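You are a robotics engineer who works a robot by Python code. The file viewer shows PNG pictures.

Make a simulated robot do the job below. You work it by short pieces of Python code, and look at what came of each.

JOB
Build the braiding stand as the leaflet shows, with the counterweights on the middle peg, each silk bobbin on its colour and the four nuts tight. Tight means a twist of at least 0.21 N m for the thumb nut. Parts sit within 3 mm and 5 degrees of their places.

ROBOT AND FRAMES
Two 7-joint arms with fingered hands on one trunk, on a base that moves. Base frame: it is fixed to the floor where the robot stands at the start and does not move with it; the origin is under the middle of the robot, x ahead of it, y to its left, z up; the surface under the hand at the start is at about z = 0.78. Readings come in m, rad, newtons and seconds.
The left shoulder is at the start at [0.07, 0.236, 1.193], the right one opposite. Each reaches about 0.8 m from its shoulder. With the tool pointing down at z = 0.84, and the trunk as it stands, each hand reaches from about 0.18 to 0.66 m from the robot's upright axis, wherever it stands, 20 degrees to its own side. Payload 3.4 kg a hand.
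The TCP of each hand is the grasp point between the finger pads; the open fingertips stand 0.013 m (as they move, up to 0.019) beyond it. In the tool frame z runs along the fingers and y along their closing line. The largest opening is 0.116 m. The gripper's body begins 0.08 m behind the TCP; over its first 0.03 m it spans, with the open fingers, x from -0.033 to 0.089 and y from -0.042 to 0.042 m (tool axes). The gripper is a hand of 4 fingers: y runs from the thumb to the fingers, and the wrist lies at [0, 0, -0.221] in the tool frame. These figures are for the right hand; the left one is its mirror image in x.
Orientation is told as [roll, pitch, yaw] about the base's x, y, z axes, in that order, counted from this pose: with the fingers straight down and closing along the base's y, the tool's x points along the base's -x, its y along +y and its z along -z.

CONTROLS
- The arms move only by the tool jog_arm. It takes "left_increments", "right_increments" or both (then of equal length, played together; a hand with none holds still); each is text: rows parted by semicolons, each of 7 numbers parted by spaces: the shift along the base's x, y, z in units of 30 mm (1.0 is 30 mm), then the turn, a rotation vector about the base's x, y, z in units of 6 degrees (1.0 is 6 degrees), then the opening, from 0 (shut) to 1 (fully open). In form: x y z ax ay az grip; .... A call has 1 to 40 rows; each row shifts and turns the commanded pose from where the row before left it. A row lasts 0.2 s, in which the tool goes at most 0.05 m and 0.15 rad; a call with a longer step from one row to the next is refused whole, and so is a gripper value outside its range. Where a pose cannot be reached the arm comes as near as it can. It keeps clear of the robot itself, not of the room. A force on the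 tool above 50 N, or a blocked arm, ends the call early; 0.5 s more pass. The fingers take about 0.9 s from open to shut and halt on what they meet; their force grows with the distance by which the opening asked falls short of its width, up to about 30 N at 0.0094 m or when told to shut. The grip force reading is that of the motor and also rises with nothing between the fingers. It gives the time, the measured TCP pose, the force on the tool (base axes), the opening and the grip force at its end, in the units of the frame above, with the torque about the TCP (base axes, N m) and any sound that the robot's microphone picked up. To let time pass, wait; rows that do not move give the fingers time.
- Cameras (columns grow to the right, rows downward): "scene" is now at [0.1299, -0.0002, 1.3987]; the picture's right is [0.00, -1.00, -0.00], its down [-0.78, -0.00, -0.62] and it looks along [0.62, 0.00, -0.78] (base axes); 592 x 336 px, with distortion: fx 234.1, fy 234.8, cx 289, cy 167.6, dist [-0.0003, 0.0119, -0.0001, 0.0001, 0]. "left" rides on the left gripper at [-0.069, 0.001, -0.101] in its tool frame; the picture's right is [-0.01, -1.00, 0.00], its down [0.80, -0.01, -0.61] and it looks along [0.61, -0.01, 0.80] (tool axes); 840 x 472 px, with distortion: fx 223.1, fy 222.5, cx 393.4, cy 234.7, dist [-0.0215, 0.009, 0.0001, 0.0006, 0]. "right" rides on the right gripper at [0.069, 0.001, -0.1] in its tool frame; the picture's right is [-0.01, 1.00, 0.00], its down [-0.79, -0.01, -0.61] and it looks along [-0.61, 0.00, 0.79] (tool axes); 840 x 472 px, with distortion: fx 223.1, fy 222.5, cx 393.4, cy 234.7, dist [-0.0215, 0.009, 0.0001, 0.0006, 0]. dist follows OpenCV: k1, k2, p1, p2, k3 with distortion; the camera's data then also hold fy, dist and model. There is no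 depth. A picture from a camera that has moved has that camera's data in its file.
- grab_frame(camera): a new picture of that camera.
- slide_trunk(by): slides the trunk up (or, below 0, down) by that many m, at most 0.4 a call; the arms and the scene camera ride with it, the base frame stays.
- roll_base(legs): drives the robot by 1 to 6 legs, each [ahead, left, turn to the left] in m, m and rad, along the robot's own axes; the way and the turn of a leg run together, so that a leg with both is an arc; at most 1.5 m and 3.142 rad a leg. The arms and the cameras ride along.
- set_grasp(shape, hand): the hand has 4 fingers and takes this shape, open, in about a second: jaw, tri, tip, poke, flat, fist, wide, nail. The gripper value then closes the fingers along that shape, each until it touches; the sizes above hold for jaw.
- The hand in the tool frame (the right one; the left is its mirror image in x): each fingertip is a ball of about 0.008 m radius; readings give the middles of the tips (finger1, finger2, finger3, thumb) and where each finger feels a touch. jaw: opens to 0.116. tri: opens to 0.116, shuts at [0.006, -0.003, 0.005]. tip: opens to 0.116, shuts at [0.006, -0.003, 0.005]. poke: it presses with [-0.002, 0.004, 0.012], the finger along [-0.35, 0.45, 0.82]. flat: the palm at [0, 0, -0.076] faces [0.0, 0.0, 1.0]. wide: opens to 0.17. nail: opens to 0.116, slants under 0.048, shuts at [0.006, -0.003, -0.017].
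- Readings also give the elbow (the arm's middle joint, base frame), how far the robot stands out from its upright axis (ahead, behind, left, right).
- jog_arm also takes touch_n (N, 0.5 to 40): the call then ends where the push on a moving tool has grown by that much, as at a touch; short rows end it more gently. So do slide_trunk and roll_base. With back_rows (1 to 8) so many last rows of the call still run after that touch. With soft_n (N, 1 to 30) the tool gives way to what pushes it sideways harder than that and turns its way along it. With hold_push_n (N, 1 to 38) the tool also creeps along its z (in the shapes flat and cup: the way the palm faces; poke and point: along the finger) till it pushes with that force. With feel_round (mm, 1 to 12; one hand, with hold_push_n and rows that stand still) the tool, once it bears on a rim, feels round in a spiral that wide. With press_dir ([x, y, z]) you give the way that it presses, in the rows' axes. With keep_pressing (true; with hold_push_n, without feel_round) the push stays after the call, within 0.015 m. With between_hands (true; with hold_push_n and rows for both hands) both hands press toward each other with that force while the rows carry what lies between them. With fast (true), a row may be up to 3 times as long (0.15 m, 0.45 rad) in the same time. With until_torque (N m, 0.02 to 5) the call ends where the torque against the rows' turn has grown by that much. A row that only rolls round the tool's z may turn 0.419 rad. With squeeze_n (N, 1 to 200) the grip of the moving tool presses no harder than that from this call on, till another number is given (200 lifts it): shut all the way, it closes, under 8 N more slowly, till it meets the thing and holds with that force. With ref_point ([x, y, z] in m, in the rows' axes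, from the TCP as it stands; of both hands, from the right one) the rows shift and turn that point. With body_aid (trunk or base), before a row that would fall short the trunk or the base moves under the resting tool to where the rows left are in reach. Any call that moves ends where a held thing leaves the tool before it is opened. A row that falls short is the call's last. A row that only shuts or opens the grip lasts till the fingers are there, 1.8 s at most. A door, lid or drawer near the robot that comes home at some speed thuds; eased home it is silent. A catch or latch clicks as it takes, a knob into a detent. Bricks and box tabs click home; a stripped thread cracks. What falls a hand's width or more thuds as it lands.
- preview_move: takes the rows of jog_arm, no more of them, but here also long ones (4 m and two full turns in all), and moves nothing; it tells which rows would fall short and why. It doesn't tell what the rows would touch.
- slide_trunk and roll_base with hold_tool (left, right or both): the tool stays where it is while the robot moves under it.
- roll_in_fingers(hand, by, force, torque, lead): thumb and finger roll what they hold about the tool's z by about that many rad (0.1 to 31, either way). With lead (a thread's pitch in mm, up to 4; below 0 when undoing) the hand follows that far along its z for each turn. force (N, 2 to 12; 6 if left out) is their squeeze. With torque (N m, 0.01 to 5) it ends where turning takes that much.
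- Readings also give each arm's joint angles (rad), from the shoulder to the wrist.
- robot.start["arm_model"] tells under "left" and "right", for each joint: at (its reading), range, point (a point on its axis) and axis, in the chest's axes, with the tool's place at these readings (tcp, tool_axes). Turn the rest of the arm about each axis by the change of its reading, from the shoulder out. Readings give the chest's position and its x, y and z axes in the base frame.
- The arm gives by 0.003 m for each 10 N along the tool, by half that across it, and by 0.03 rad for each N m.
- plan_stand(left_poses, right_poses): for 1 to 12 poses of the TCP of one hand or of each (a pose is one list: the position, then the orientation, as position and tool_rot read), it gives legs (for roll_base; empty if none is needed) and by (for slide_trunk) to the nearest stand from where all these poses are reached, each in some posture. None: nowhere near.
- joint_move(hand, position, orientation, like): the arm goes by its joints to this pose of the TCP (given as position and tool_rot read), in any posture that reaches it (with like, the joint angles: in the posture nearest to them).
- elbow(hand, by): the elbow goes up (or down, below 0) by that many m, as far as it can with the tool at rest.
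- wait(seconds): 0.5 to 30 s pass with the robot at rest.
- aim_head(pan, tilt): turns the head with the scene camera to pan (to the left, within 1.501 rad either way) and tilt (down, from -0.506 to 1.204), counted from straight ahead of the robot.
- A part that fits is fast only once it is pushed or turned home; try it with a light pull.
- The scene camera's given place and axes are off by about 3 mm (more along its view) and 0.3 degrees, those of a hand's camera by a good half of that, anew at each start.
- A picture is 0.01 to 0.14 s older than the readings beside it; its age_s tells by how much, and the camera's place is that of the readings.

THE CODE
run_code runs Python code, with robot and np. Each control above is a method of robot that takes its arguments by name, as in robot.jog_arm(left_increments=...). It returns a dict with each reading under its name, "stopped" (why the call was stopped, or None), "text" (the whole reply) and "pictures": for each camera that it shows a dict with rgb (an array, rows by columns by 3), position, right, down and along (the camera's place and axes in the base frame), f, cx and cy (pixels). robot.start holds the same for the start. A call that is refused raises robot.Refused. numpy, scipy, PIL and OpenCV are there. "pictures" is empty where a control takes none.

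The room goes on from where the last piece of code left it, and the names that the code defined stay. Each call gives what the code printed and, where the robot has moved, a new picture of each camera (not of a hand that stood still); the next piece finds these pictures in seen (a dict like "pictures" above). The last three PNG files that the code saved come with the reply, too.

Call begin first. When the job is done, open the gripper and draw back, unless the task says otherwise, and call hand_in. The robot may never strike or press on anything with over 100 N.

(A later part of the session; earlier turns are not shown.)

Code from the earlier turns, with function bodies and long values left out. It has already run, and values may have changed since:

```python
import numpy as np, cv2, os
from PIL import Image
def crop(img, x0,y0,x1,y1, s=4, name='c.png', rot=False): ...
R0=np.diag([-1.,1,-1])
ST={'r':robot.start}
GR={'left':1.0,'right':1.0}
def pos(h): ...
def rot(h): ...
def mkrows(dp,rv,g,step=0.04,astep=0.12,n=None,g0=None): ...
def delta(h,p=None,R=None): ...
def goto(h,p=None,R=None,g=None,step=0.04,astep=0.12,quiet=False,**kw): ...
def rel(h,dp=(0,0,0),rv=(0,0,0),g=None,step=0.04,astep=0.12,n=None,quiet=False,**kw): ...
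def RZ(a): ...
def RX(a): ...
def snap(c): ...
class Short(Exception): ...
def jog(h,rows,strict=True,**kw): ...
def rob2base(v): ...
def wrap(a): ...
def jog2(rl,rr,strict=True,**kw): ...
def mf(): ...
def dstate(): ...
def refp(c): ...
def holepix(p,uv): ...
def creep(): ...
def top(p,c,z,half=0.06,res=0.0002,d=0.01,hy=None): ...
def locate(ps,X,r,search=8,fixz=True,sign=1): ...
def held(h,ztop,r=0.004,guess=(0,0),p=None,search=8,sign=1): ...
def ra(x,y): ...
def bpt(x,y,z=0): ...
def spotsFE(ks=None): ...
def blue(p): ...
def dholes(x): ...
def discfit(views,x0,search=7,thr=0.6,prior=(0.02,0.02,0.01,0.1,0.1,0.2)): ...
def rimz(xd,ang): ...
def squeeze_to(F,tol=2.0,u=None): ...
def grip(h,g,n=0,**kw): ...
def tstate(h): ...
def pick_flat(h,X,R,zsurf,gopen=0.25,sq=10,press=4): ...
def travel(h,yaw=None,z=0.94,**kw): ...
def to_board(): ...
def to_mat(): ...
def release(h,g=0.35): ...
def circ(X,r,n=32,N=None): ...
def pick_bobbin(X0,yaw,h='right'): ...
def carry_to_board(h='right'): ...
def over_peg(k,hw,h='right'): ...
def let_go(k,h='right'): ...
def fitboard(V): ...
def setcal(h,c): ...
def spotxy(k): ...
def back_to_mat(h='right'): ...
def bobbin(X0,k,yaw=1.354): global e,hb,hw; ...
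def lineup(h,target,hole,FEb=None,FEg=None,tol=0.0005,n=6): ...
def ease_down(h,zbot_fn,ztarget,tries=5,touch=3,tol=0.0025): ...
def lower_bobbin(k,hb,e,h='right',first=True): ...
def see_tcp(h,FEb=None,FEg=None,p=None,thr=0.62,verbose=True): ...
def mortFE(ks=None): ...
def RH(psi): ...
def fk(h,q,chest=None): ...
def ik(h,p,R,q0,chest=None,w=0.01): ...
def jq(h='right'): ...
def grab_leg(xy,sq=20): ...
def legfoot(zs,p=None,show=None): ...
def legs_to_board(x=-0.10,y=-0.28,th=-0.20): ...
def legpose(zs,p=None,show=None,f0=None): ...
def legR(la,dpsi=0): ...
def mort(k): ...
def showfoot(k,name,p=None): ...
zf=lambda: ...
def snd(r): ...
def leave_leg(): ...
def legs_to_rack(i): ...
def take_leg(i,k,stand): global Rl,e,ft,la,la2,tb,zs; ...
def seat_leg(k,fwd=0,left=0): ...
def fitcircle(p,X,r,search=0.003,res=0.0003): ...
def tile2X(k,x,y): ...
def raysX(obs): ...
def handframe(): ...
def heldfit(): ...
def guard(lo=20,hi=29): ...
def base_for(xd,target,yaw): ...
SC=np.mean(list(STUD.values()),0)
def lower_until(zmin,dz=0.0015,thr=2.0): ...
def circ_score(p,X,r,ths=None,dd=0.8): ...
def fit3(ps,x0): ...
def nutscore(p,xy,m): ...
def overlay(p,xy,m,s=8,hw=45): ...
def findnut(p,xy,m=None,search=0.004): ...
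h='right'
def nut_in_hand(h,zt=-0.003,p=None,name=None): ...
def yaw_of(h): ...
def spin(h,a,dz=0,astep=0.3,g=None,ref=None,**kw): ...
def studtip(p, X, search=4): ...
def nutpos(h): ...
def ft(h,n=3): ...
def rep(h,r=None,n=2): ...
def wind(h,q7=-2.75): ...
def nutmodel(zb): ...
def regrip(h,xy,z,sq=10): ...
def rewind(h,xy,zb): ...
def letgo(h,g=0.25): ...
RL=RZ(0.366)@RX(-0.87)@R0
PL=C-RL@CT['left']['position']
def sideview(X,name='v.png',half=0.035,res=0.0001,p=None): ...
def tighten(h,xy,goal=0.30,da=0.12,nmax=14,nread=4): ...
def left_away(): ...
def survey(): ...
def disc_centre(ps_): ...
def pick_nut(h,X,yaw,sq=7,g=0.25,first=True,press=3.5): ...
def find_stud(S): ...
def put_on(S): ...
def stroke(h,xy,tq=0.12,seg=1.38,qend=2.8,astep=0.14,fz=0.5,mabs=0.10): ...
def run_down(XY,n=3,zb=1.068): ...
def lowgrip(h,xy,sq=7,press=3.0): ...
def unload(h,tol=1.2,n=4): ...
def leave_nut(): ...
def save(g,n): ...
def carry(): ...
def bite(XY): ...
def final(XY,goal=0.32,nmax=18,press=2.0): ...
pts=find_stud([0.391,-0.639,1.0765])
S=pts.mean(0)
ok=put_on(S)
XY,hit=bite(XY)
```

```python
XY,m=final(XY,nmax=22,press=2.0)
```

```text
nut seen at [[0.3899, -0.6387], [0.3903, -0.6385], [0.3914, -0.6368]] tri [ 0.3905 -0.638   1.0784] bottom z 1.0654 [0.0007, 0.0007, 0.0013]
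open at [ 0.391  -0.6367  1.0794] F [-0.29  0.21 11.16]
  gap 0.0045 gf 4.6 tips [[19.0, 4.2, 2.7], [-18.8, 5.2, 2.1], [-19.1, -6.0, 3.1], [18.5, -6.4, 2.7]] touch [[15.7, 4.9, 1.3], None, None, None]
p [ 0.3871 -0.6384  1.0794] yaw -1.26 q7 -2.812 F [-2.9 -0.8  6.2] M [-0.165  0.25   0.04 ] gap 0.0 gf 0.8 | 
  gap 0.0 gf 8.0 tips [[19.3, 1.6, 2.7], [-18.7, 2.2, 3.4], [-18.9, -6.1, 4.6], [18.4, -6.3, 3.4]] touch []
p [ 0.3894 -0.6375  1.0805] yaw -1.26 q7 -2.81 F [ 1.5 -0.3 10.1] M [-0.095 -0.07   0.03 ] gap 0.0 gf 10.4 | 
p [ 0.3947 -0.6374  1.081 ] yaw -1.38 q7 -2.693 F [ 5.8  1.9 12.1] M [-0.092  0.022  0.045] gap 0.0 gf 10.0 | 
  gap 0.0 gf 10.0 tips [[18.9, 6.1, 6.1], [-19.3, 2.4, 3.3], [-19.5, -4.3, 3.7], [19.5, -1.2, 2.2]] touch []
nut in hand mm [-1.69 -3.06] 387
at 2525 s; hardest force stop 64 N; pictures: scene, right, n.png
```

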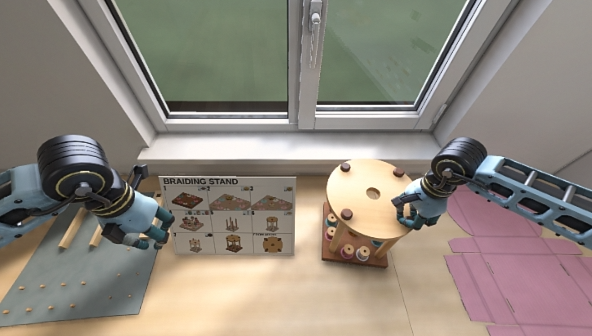

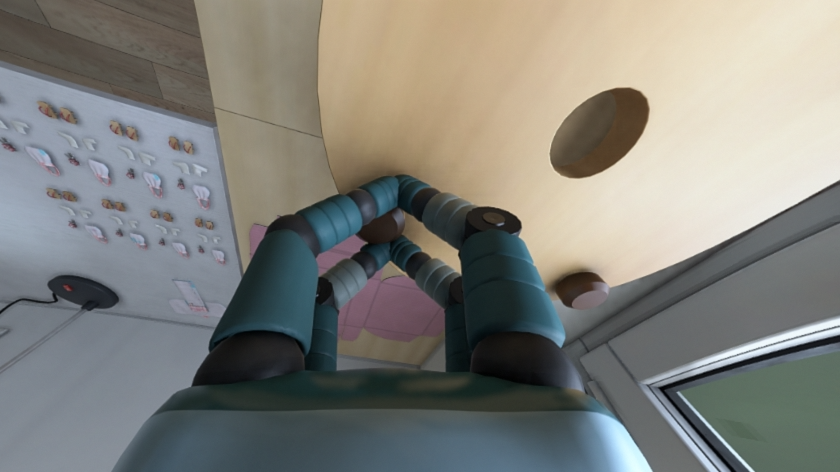

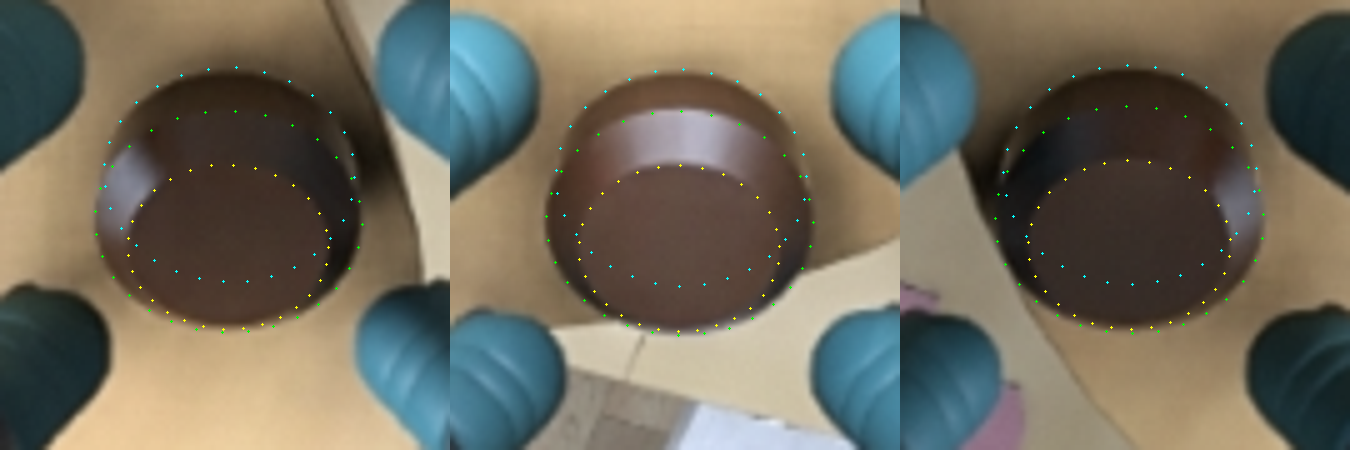

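```python
r=jog(h,mkrows([0,0,0.004],[0,0,0],0.25,n=2)+[[0,0,0,0,0,0,0.25]]*3,strict=False,squeeze_n=7); print(r['stopped']); rep(h,r); tstate(h)
r=rel(h,[0,0,0.02],step=0.004); rep(h,r)
p=snap(h); a,s=findnut(p,XY,nutmodel(1.066),search=0.006); print(a,s); Image.fromarray(overlay(p,a,nutmodel(1.066))).save('n.png')
ps=snap('scene'); crop(ps['rgb'],300,145,440,280,7,'s.png')
```

```text
None
p [ 0.3932 -0.6373  1.0839] yaw -1.38 q7 -2.693 F [-0.1  0.1  0.1] M [-0.015 -0.005  0.005] gap 0.0296 gf 0.0 | 
  gap 0.0296 gf 0.0 tips [[19.2, 22.2, 4.8], [-18.7, 21.8, 5.1], [-19.2, -22.1, 3.7], [17.9, -23.3, 5.5]] touch []
t=2529.1 right p=[ 0.3927 -0.6377  1.1046] rpy=[-0.007  0.    -1.383] F=[-0.3, 0.3, -0.1] M=[0.0, 0.02, -0.01] gap=0.0296 gf=0.1 stop=None
p [ 0.3928 -0.6377  1.1046] yaw -1.38 q7 -2.688 F [-0.2  0.1  0. ] M [0.02  0.015 0.015] gap 0.0296 gf 0.1 | 
[ 0.39   -0.6391] 885.9651698490032
at 2530 s; pictures: scene, right, n.png, s.png
```

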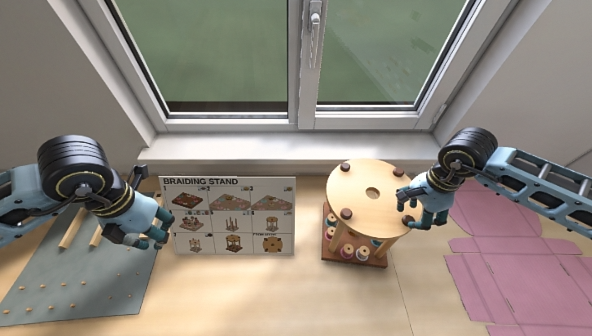

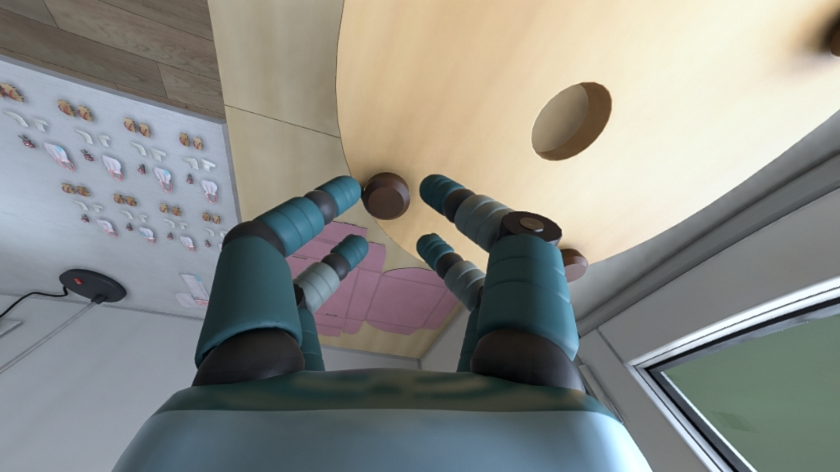

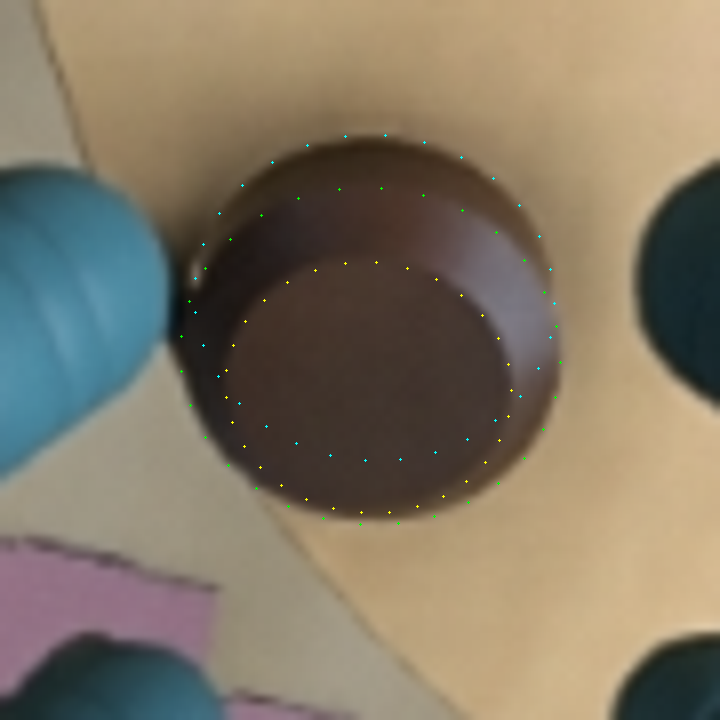

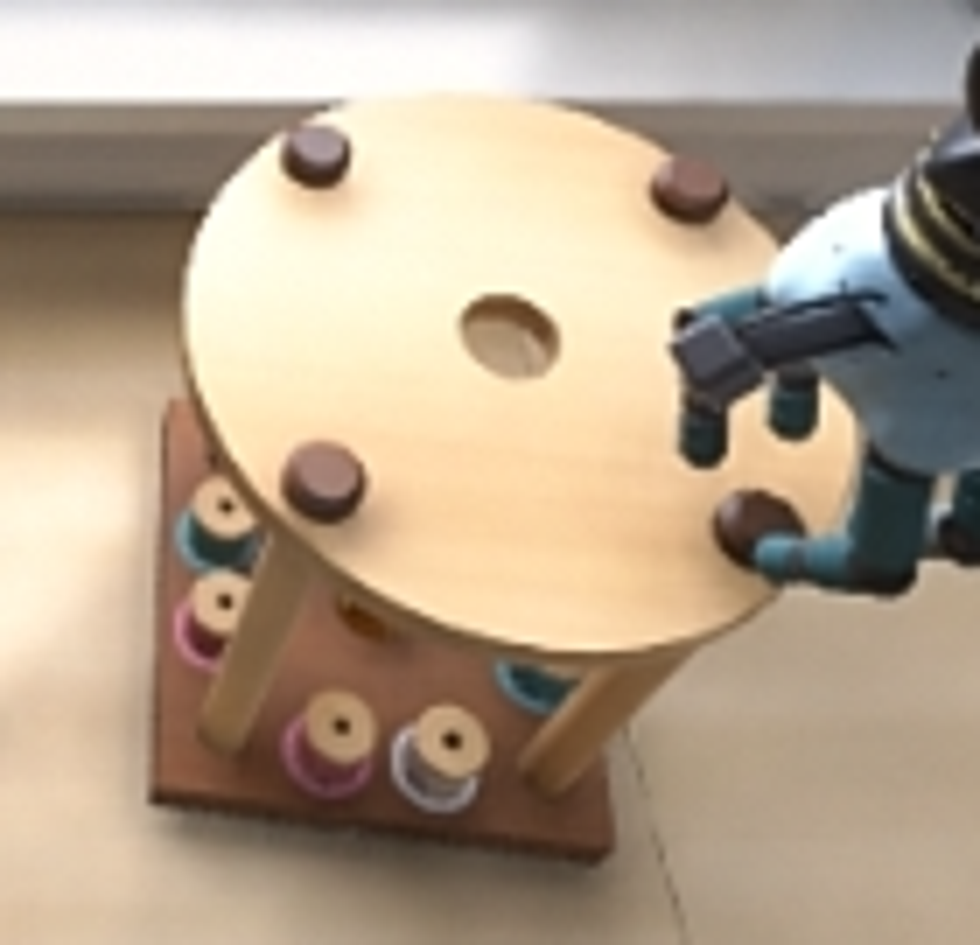

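```python
NUT={'NL':np.array([0.4245,-0.4872]),'FR':np.array([0.542,-0.6743]),'FL':np.array([0.5767,-0.522]),'NR':np.array([0.390,-0.639])}
rel(h,[0,0,0.02],step=0.01,quiet=True)
def left_view():
    goto('left',rob2base([0.34,0.24,1.07]),step=0.025,quiet=True)
    goto('left',[0.35,-0.20,1.065],RZ(0.088)@RX(-0.33)@R0,step=0.02,quiet=True)
    goto('left',PL+[0,0.06,0.03],RL,step=0.02,quiet=True); goto('left',PL,RL,step=0.015); jq('left')
def turn_to(a):
    q=ST['r'][h+'_joint angles'][6]; d=wrap(a-yaw_of(h))
    if q-d<-2.9: d-=2*np.pi
    if q-d>2.9: d+=2*np.pi
    if abs(d)>0.01: spin(h,d,astep=0.4)
def pinch_pose(k,da=0.0):
    r=NUT[k]-SC[:2]; a=np.arctan2(r[1],r[0])+np.pi+da; R=RZ(a)@R0
    return a,R,NUT[k]-(R@np.array([0.019,0,0]))[:2]
a,R,T=pinch_pose('NL',da=-0.1); print(a,T)
turn_to(a); goto(h,np.r_[T,1.125],R,g=0.42,step=0.02); jq(h)
left_view()
n1,s=findnut(snap(h),NUT['NL'],nutmodel(1.0665)); print(n1,s)
goto(h,np.r_[T,1.10],R,step=0.01); n2,s=findnut(snap(h),NUT['NL'],nutmodel(1.0665)); print(n2,s)
NUT['NL']=(n1+n2)/2; a,R,T=pinch_pose('NL',da=-0.1)
goto(h,np.r_[T,1.084],R,step=0.004,touch_n=3); n3,s=findnut(snap(h),NUT['NL'],nutmodel(1.0665)); print(n3,s,'in tool',rot(h).T@(np.r_[n3,1.08]-pos(h)))
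p=sideview(np.r_[NUT['NL'],1.07],res=0.00007)
```

```text
5.1685710645656435 [ 0.4329 -0.5043]
t=2533.9 right p=[ 0.4331 -0.5049  1.1242] rpy=[ 0.001  0.001 -1.113] F=[0.0, 0.0, 0.3] M=[0.04, 0.03, -0.02] gap=0.048 gf=0.1 stop=None
  q [0.972, 0.812, -1.112, 1.979, -1.941, 1.721, -2.656] elbow [0.2304, -0.7325, 1.3094]
t=2540.9 left p=[ 0.3232 -0.4148  1.0065] rpy=[-0.875  0.002  0.369] F=[0.9, 0.4, -0.8] M=[0.02, 0.02, -0.02] gap=0.0113 gf=0.0 stop=None
  q [-0.188, 0.311, -0.852, 2.014, -2.864, 0.805, -0.286] elbow [0.0924, 0.0009, 1.1509]
[ 0.4262 -0.4853] 965.4246251152518
t=2542.0 right p=[ 0.4329 -0.5028  1.1003] rpy=[ 0.001  0.003 -1.113] F=[0.6, 0.2, 0.2] M=[0.01, 0.0, -0.02] gap=0.048 gf=0.2 stop=None
[ 0.4253 -0.4854] 854.1101733179115
t=2543.5 right p=[ 0.4347 -0.5039  1.0869] rpy=[ 0.    -0.004 -1.136] F=[-0.1, 0.7, -0.9] M=[0.0, 0.01, 0.03] gap=0.048 gf=0.1 stop=None
[ 0.4249 -0.4866] 827.8703738236816 in tool [ 0.0199 -0.0016  0.0068]
at 2544 s; pictures: scene, right, left, v.png
```

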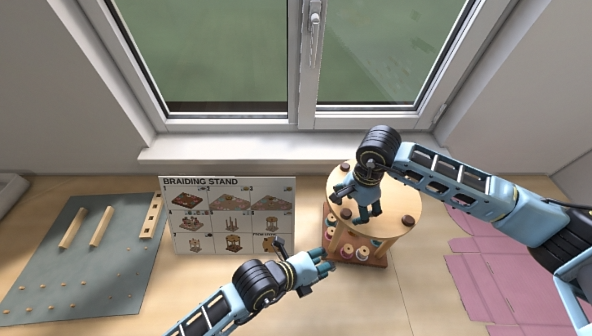

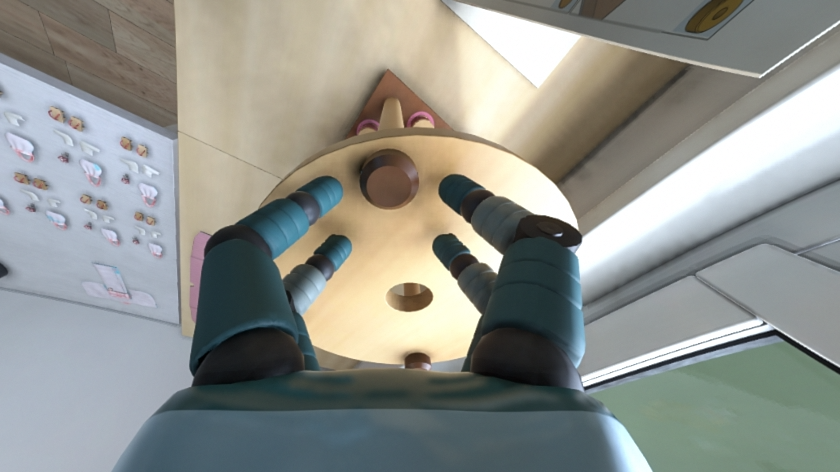

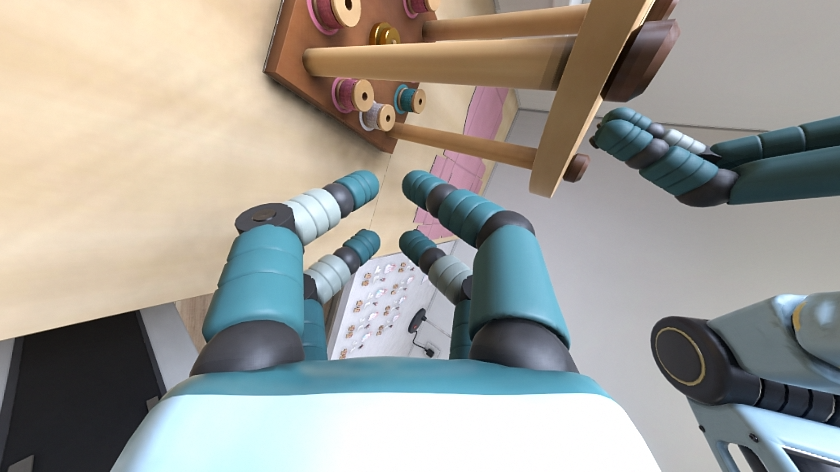

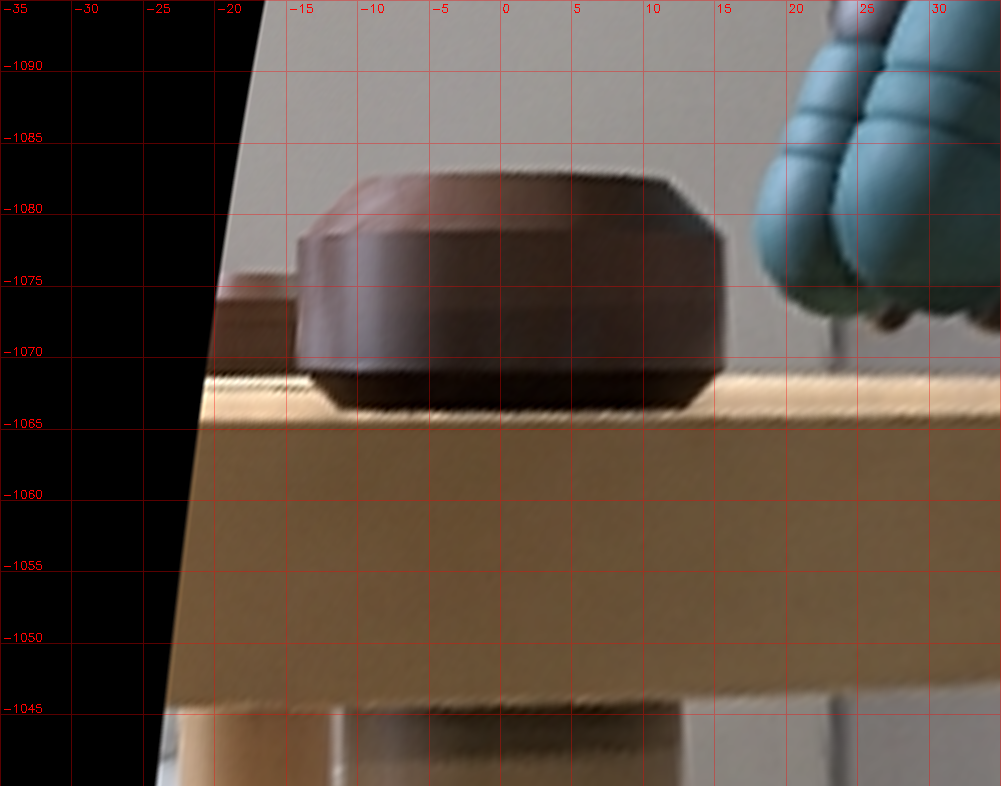

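```python
def in_tool(k):
    n,s=findnut(snap(h),NUT[k],nutmodel(1.0665),search=0.003); e=rot(h).T@(np.r_[n,1.08]-pos(h)); print('nut in tool mm',np.round(e[:2]*1000,1),round(s)); return e
def centre_pinch(k,R,z=1.0812):
    for i in range(4):
        e=in_tool(k); d=rot(h)@np.array([e[0]-0.019,e[1],0]); dz=z-pos(h)[2]
        if np.linalg.norm(d)<0.0008 and abs(dz)<0.0007: break
        _,rv=delta(h,None,R); rel(h,[0.6*d[0],0.6*d[1],dz*0.8],rv*0.7,step=0.002,g=0.33,quiet=True)
    rep(h); tstate(h)
centre_pinch('NL',R)
ims=[]
for sq in(6,12,16):
    r=grip(h,0.0,n=6 if sq==6 else 0,squeeze_n=sq,strict=False); r=jog(h,[[0,0,0,0,0,0,0]]*3,strict=False); F,M=rep(h,r); tstate(h)
    sideview(np.r_[NUT['NL'],1.07],name='v%d.png'%sq,res=0.0001)
    if F[2]>5: break
```

```text
nut in tool mm [19.9 -1.6] 858
nut in tool mm [20.5 -0.4] 823
nut in tool mm [16.6  0.6] 810
nut in tool mm [17.4  0.7] 815
p [ 0.4338 -0.5028  1.0823] yaw -1.13 q7 -2.667 F [ 0.   0.2 -0.1] M [ 0.01   0.005 -0.01 ] gap 0.0375 gf 0.1 | 
  gap 0.0375 gf 0.1 tips [[19.0, 27.4, 5.1], [-18.5, 26.6, 5.4], [-18.6, -28.3, 5.2], [18.6, -25.8, 4.7]] touch []
p [ 0.4337 -0.5028  1.0823] yaw -1.13 q7 -2.667 F [-0.4 -0.2  0.2] M [-0.035  0.015  0.03 ] gap 0.0233 gf 6.2 | 
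  gap 0.0233 gf 6.2 tips [[18.8, 19.8, 3.7], [-18.8, 10.7, 2.3], [-19.5, -10.6, 2.1], [17.6, -21.2, 5.2]] touch [[17.9, 14.0, 4.2], None, None, [19.0, -15.7, 4.7]]
p [ 0.4336 -0.5029  1.0823] yaw -1.13 q7 -2.667 F [-0.9 -0.2  0. ] M [-0.025  0.005  0.03 ] gap 0.0205 gf 12.1 | 
  gap 0.0205 gf 12.1 tips [[18.8, 19.8, 3.7], [-19.1, 5.5, -0.4], [-19.0, -6.5, 1.0], [17.4, -18.8, 4.3]] touch [[18.0, 15.1, 4.1], None, None, [19.7, -14.1, 3.8]]
p [ 0.4336 -0.5029  1.0821] yaw -1.13 q7 -2.667 F [-0.6 -0.3 -0.1] M [ 0.005 -0.045  0.02 ] gap 0.0209 gf 15.9 | 
  gap 0.0209 gf 15.9 tips [[18.8, 19.8, 3.7], [-19.1, 5.5, -0.4], [-19.3, -6.2, 0.1], [17.4, -18.8, 4.3]] touch [[18.5, 14.6, 3.6], None, None, [18.7, -13.1, 3.8]]
at 2557 s; pictures: scene, right, v6.png, v12.png, v16.png
```

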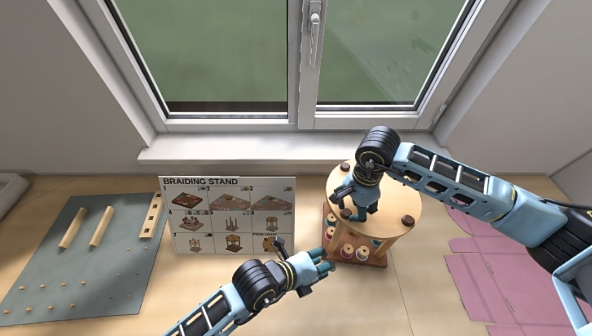

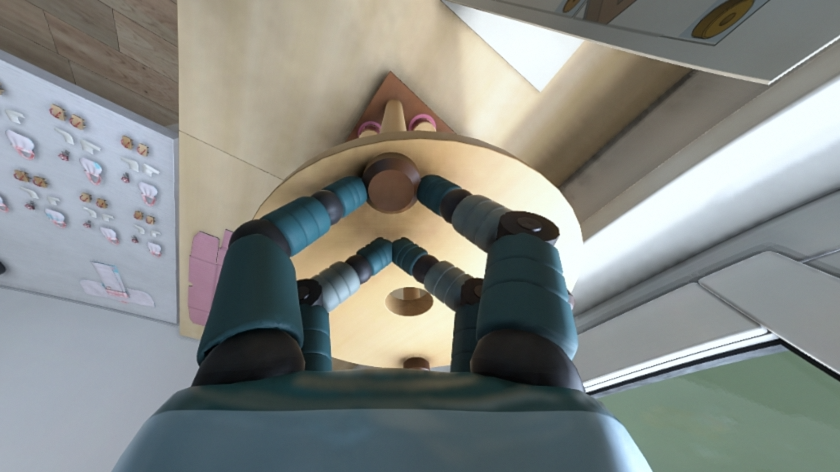

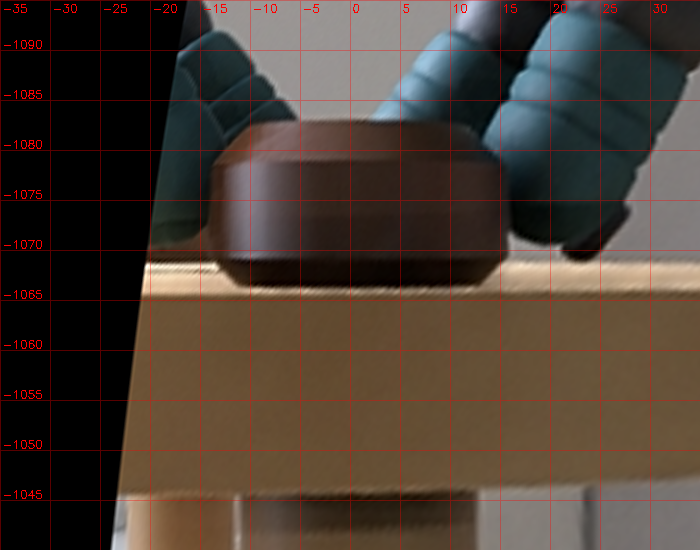

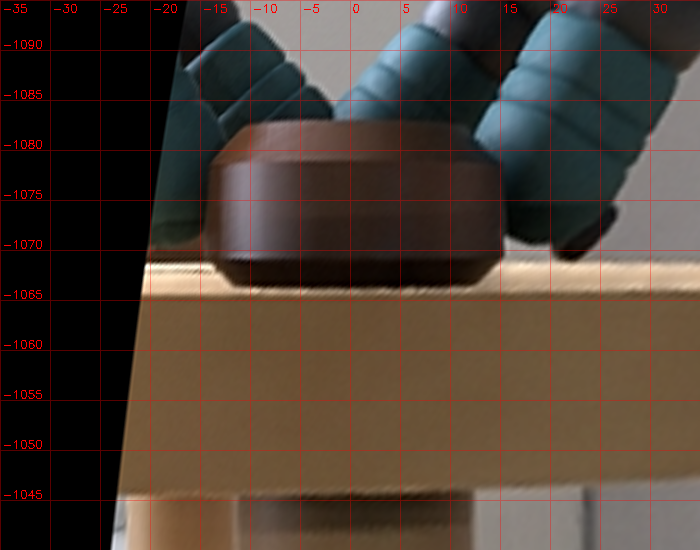

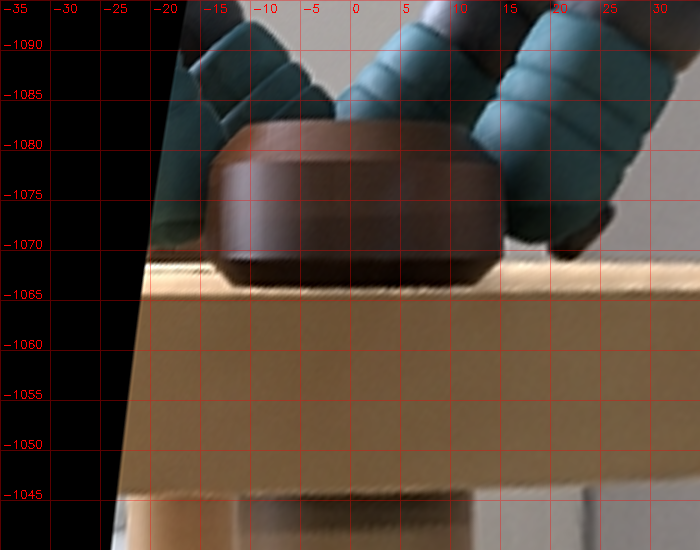

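```python
def pinch_turn(goal=0.30,da=0.06,nmax=12,nread=4,off=0.019):
    F=np.array(ST['r'].get(h+'_mean force',[0,0,0])); out=[]
    for i in range(nmax):
        if ST['r'][h+'_joint angles'][6]>2.8: break
        e=np.clip(F[:2]*0.0002,-0.0005,0.0005); ref=rot(h)@np.array([off,0,0])
        r=jog(h,mkrows([e[0],e[1],0],[0,0,-da],GR[h],n=2),ref_point=[float(v) for v in ref],strict=False); snd(r)
        F,M=ft(h,nread); ref=rot(h)@np.array([off,0,0.004]); Mn=M-np.cross(ref,F); out.append(Mn[2])
        print('yaw',round(yaw_of(h),2),'z',pos(h)[2],'F',np.round(F,1),'M at nut',np.round(Mn,3),'gap',ST['r'][h+'_finger_gap'],'gf',ST['r'][h+'_grip_force'],r['stopped'] or '')
        if Mn[2]>goal or r['stopped'] or ST['r'][h+'_finger_gap']<0.012 or F[2]>6 or np.linalg.norm(F[:2])>6: break
    tstate(h); return out
o=pinch_turn(nmax=8)
sideview(np.r_[NUT['NL'],1.07],res=0.0001);
```

```text
yaw -1.19 z 1.0803 F [-0.4 -1.   1.4] M at nut [ 0.005 -0.004  0.146] gap 0.0211 gf 16.0 
yaw -1.25 z 1.0817 F [ 0.9 -1.6  0.1] M at nut [-0.011 -0.002  0.071] gap 0.021 gf 16.6 
yaw -1.3 z 1.0814 F [ 0.5 -2.5  0.2] M at nut [-0.033  0.019  0.102] gap 0.0208 gf 16.0 
yaw -1.37 z 1.0826 F [-0.1 -2.8  0.1] M at nut [-0.003  0.019  0.123] gap 0.0209 gf 16.0 
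yaw -1.42 z 1.0821 F [ 0.1 -3.  -0. ] M at nut [-0.03  -0.02   0.171] gap 0.0206 gf 16.0 
yaw -1.49 z 1.0815 F [ 0.1 -3.4  0.1] M at nut [-0.016 -0.015  0.117] gap 0.0206 gf 16.5 
yaw -1.55 z 1.0814 F [-0.2 -3.   1. ] M at nut [ 0.    -0.019  0.012] gap 0.0202 gf 16.5 
yaw -1.61 z 1.0835 F [-0.8 -3.6  6.7] M at nut [-0.14  -0.003 -0.009] gap 0.0 gf 16.6 
  gap 0.0 gf 16.6 tips [[19.4, 6.3, 4.2], [-19.6, 8.0, 6.5], [-19.0, -7.8, 4.5], [19.6, -9.0, 6.0]] touch [[24.2, 5.2, 5.2], None, None, None]
at 2582 s; pictures: scene, right, v.png
```

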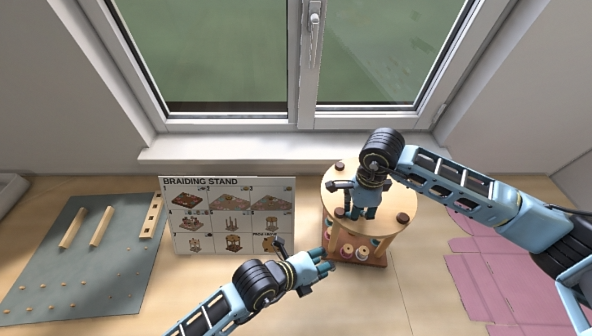

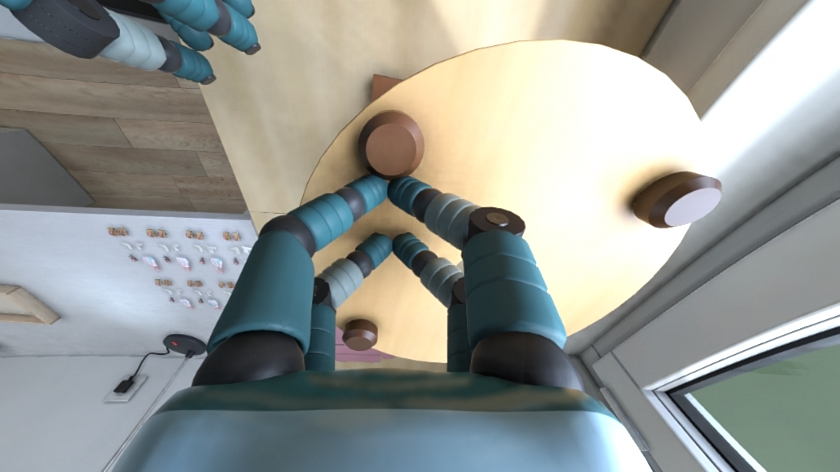

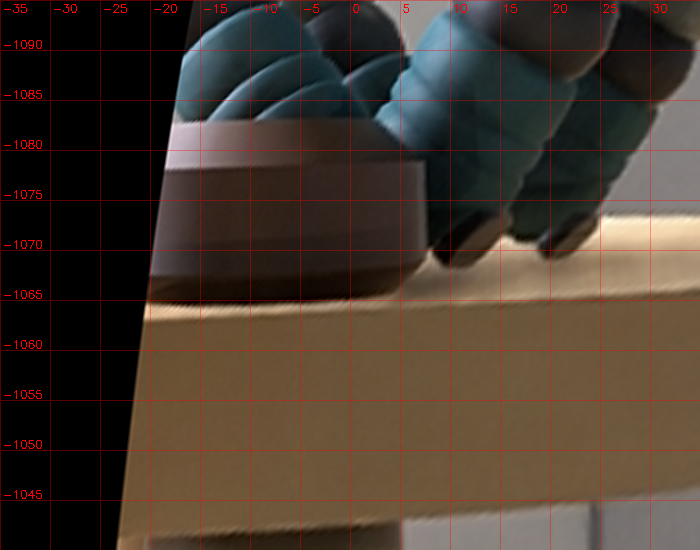

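```python
pl=snap('left'); crop(pl['rgb'],240,0,680,220,3,'l.png'); ps=snap('scene'); crop(ps['rgb'],300,145,440,280,7,'s.png')
n,s=findnut(snap(h),NUT['NL']+[0,0.018],nutmodel(1.066),search=0.008); print(n,s,n-NUT['NL']); rep(h)
```

```text
[ 0.4282 -0.4714] 840.7703267890548 [0.0025 0.0139]
p [ 0.4267 -0.5083  1.0835] yaw -1.61 q7 -2.189 F [-1.2 -4.   6.6] M [-0.05  -0.005 -0.01 ] gap 0.0 gf 16.0 |
at 2583 s; pictures: scene, l.png, s.png
```

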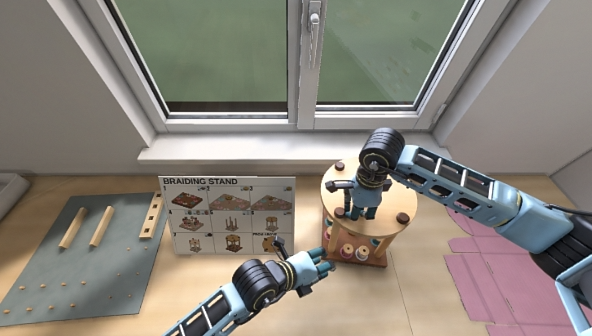

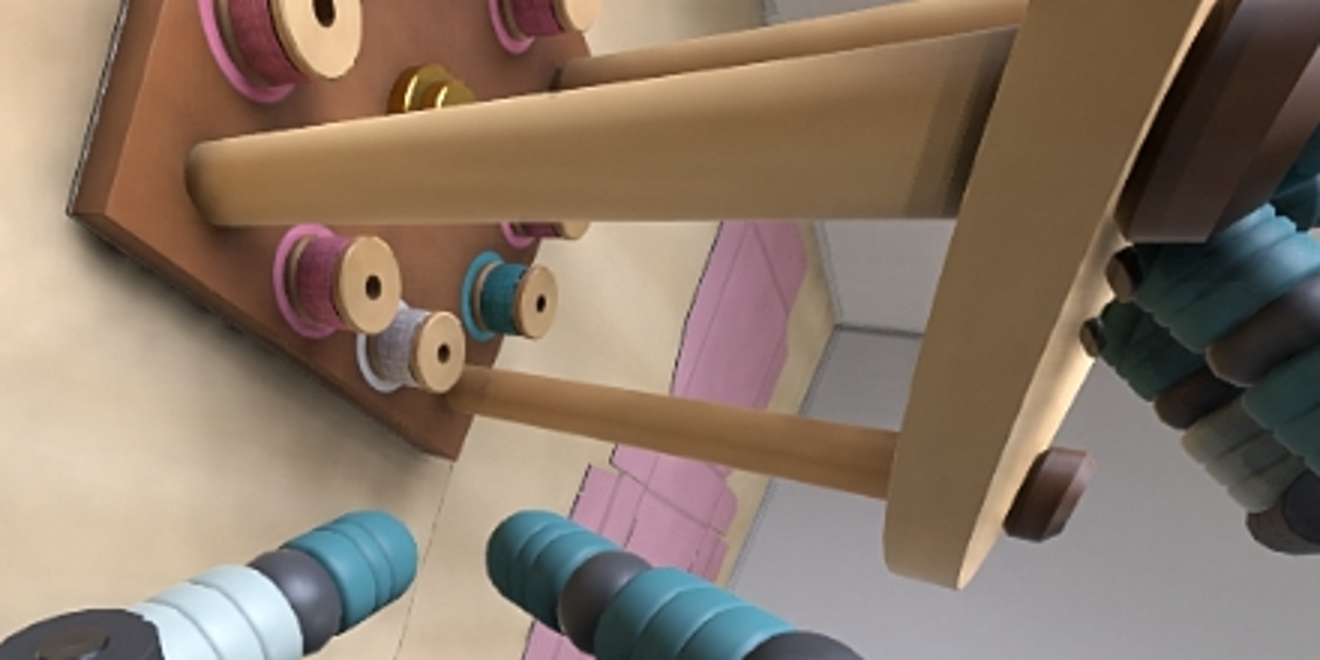

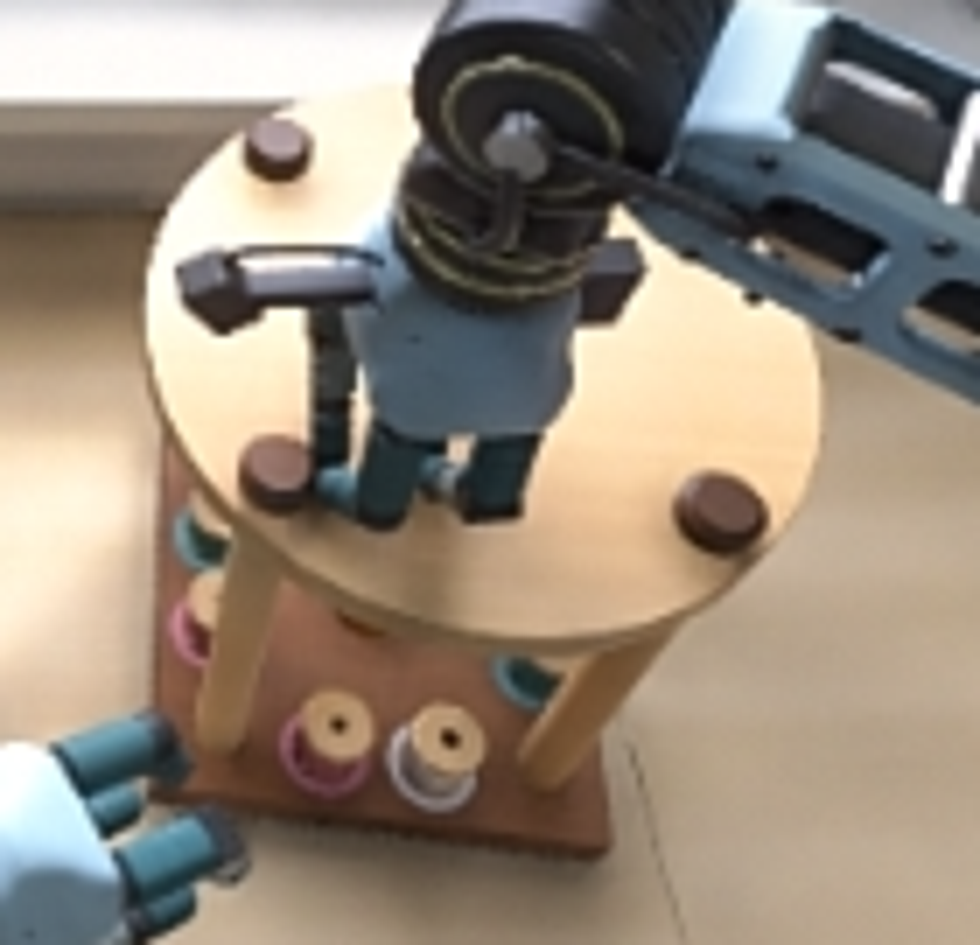

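```python
for i in range(11):
    r=rel(h,[-0.0004,-0.002,0],n=3,quiet=True,strict=False); F,M=rep(h,r,n=1)
    n,s=findnut(snap(h),n,nutmodel(1.066),search=0.003); print('   nut off mm',np.round((n-NUT['NL'])*1000,1))
    if np.linalg.norm(F)>12 or r['stopped']: break
    if np.linalg.norm(F)<0.7 and i>4: break
pl=snap('left'); crop(pl['rgb'],240,0,680,220,3,'l.png'); ps=snap('scene'); crop(ps['rgb'],300,145,440,280,7,'s.png')
```

```text
p [ 0.4265 -0.5115  1.0843] yaw -1.62 q7 -2.192 F [-0.9 -3.7  6.3] M [-0.09 -0.02  0.  ] gap 0.0 gf 16.0 | 
   nut off mm [ 2.6 12.5]
p [ 0.426  -0.5132  1.0826] yaw -1.62 q7 -2.196 F [-0.6 -3.1  3.7] M [ 0.   -0.01  0.01] gap 0.0 gf 16.3 | 
   nut off mm [0.9 9.7]
p [ 0.424  -0.514   1.0824] yaw -1.62 q7 -2.197 F [ 0.3 -2.7  0.8] M [-0.03  0.03 -0.07] gap 0.0 gf 16.1 | 
   nut off mm [2.9 9.1]
p [ 0.4258 -0.5164  1.0826] yaw -1.62 q7 -2.204 F [-1.  -2.7  1. ] M [ 0.    0.01 -0.02] gap 0.0 gf 15.5 | 
   nut off mm [0.7 6.4]
p [ 0.4236 -0.5192  1.0817] yaw -1.62 q7 -2.211 F [-1.1 -2.6  1.4] M [0.03 0.03 0.02] gap 0.0 gf 16.2 | 
   nut off mm [0.3 3.3]
p [ 0.4228 -0.523   1.0828] yaw -1.62 q7 -2.211 F [-0.  -2.8 -0. ] M [ 0.   -0.01  0.06] gap 0.0 gf 15.9 | 
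   nut off mm [0.1 1.3]
p [ 0.4232 -0.5238  1.083 ] yaw -1.62 q7 -2.215 F [-0.7 -3.  -0.2] M [-0.04  0.03  0.05] gap 0.0 gf 15.7 | 
   nut off mm [ 0.2 -0.9]
p [ 0.4222 -0.5244  1.0818] yaw -1.62 q7 -2.218 F [ 0.2 -0.7  0.3] M [-0.02 -0.03  0.  ] gap 0.0 gf 11.0 | 
   nut off mm [0.2 0.5]
p [ 0.4227 -0.5251  1.0806] yaw -1.62 q7 -2.22 F [-0.4 -0.2  0. ] M [ 0.01 -0.02 -0.03] gap 0.0 gf 16.6 | stopped in row 3 (right hand): the held thing left the tool; the comma
   nut off mm [-0.4 -0. ]
at 2595 s; pictures: scene, right, l.png, s.png
```

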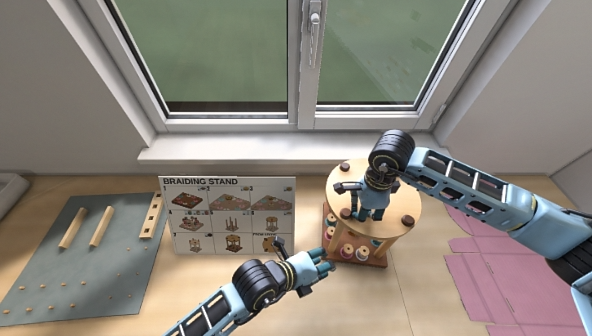

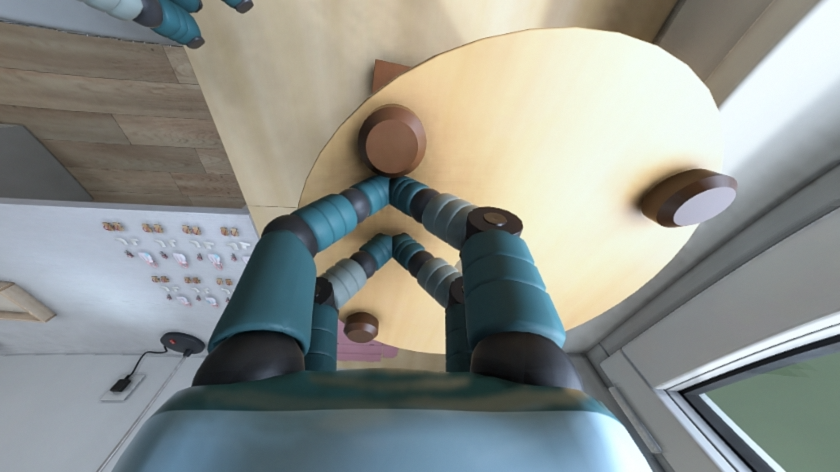

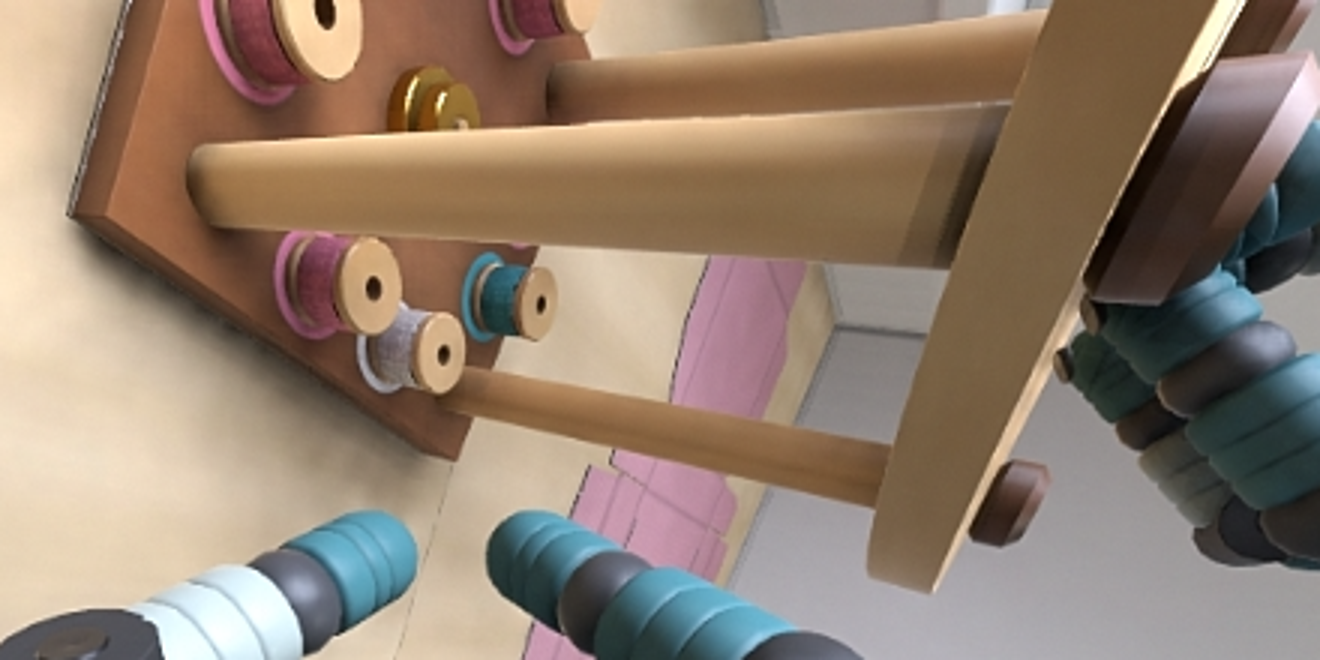

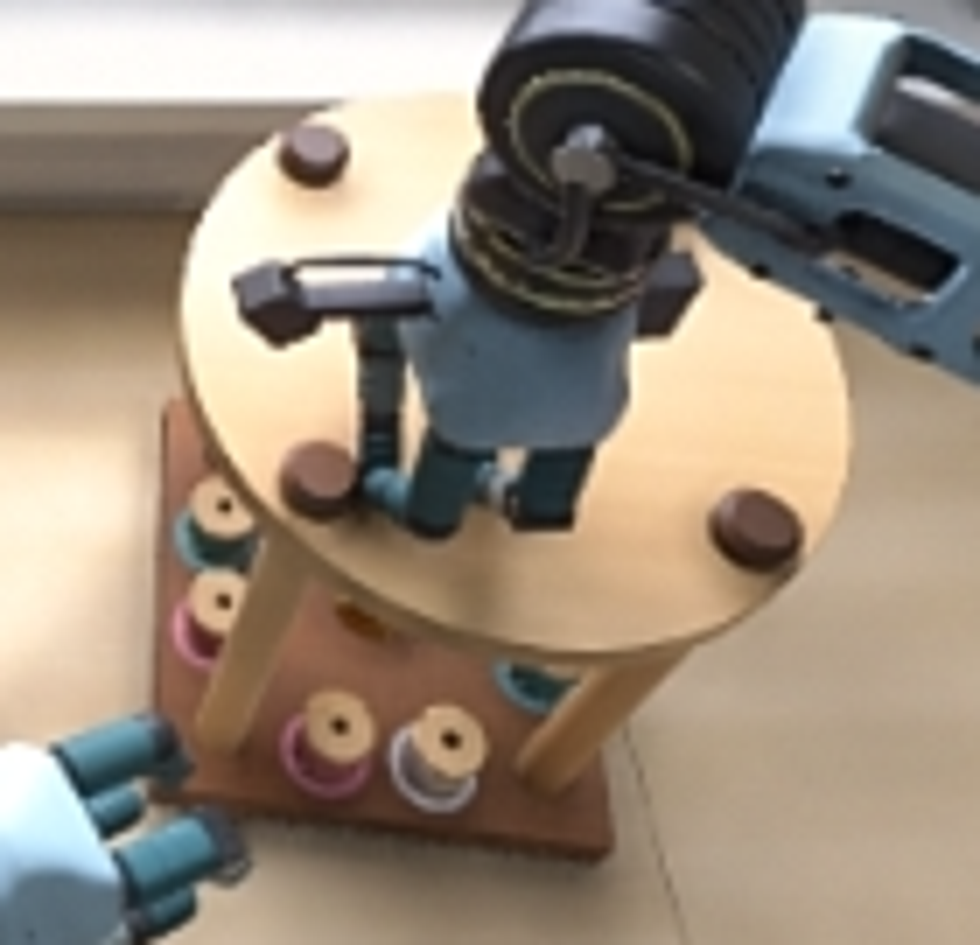

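```python
rel(h,[0,-0.004,0.002],n=3,quiet=True,strict=False); rel(h,[0,0,0.04],step=0.008,quiet=True)
jog(h,[[0,0,0,0,0,0,0.25]]*3,strict=False,squeeze_n=7); rep(h)
NH=np.array([0,-0.0004,0.0132])
def over_nut(k,flip):
    r=NUT[k]-SC[:2]; a=np.arctan2(r[1],r[0])+(np.pi if flip else 0); R=RZ(a)@R0
    assert pos(h)[2]>1.11
    turn_to(a); goto(h,np.r_[NUT[k],1.125],R,g=0.25,step=0.02,quiet=True); jq(h)
    goto(h,np.r_[NUT[k],1.102],R,step=0.01,quiet=True); n1,s=findnut(snap(h),NUT[k],nutmodel(1.0665)); print(n1,round(s))
    goto(h,np.r_[n1,1.088],R,step=0.005,quiet=True); n2,s=findnut(snap(h),n1,nutmodel(1.0665),search=0.003); print(n2,round(s))
    NUT[k]=(n1+n2)/2
    for i in range(4):
        e=in_tool(k); d=rot(h)@np.array([e[0],e[1]-NH[1],0])
        if np.linalg.norm(d)<0.001: break
        rel(h,[0.55*d[0],0.55*d[1],0],quiet=True)
    return R
def seat_grip(k,sq=7,press=1.5):
    rel(h,[0,0,1.0825-pos(h)[2]],step=0.002,g=0.22,quiet=True)
    for i in range(10):
        F,_=ft(h,1)
        if F[2]>press: break
        rel(h,[0,0,-0.0006],quiet=True)
    print('open at',pos(h),'F',F,ST['r'].get(h+'_touch')); e=in_tool(k)
    if F[2]>6 or np.linalg.norm(e[:2])>0.0025: raise Short('bad seat')
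    r=grip(h,0.0,n=5,squeeze_n=sq,strict=False); print(r['stopped']); r=jog(h,[[0,0,0,0,0,0,0]]*2,strict=False); tstate(h); return rep(h,r)
R=over_nut('NR',flip=False); seat_grip('NR')
sideview(np.r_[NUT['NR'],1.07],res=0.0001);
```

```text
p [ 0.423  -0.5284  1.1223] yaw -1.62 q7 -2.204 F [-0.3 -0.  -0.2] M [ 0.015 -0.025 -0.01 ] gap 0.0291 gf 0.1 | 
  q [0.726, 1.265, -0.874, 2.096, -1.834, 1.578, -1.487] elbow [0.1283, -0.7945, 1.3506]
[ 0.3897 -0.6387] 988
[ 0.3909 -0.6377] 943
nut in tool mm [1.6 1.3] 973
nut in tool mm [0.2 1. ] 986
nut in tool mm [ 0.8 -0.6] 976
open at [ 0.3908 -0.6387  1.0797] F [-0.17  0.1   2.05] [None, [-0.015, 0.0217, 0.0142], None, None]
nut in tool mm [-0.6 -1.4] 949
None
  gap 0.0088 gf 6.7 tips [[18.9, 7.9, 3.2], [-19.1, 8.0, 1.0], [-18.9, -9.7, 3.4], [18.5, -10.4, 3.9]] touch [[13.0, 6.4, 3.0], [-14.0, 4.2, 3.3], [-13.3, -7.0, 3.1], [14.3, -6.9, 3.9]]
p [ 0.3901 -0.6388  1.079 ] yaw -2.57 q7 -1.517 F [-1.   1.1  1.1] M [0.025 0.01  0.01 ] gap 0.0081 gf 6.5 |
at 2616 s; pictures: scene, right, v.png
```

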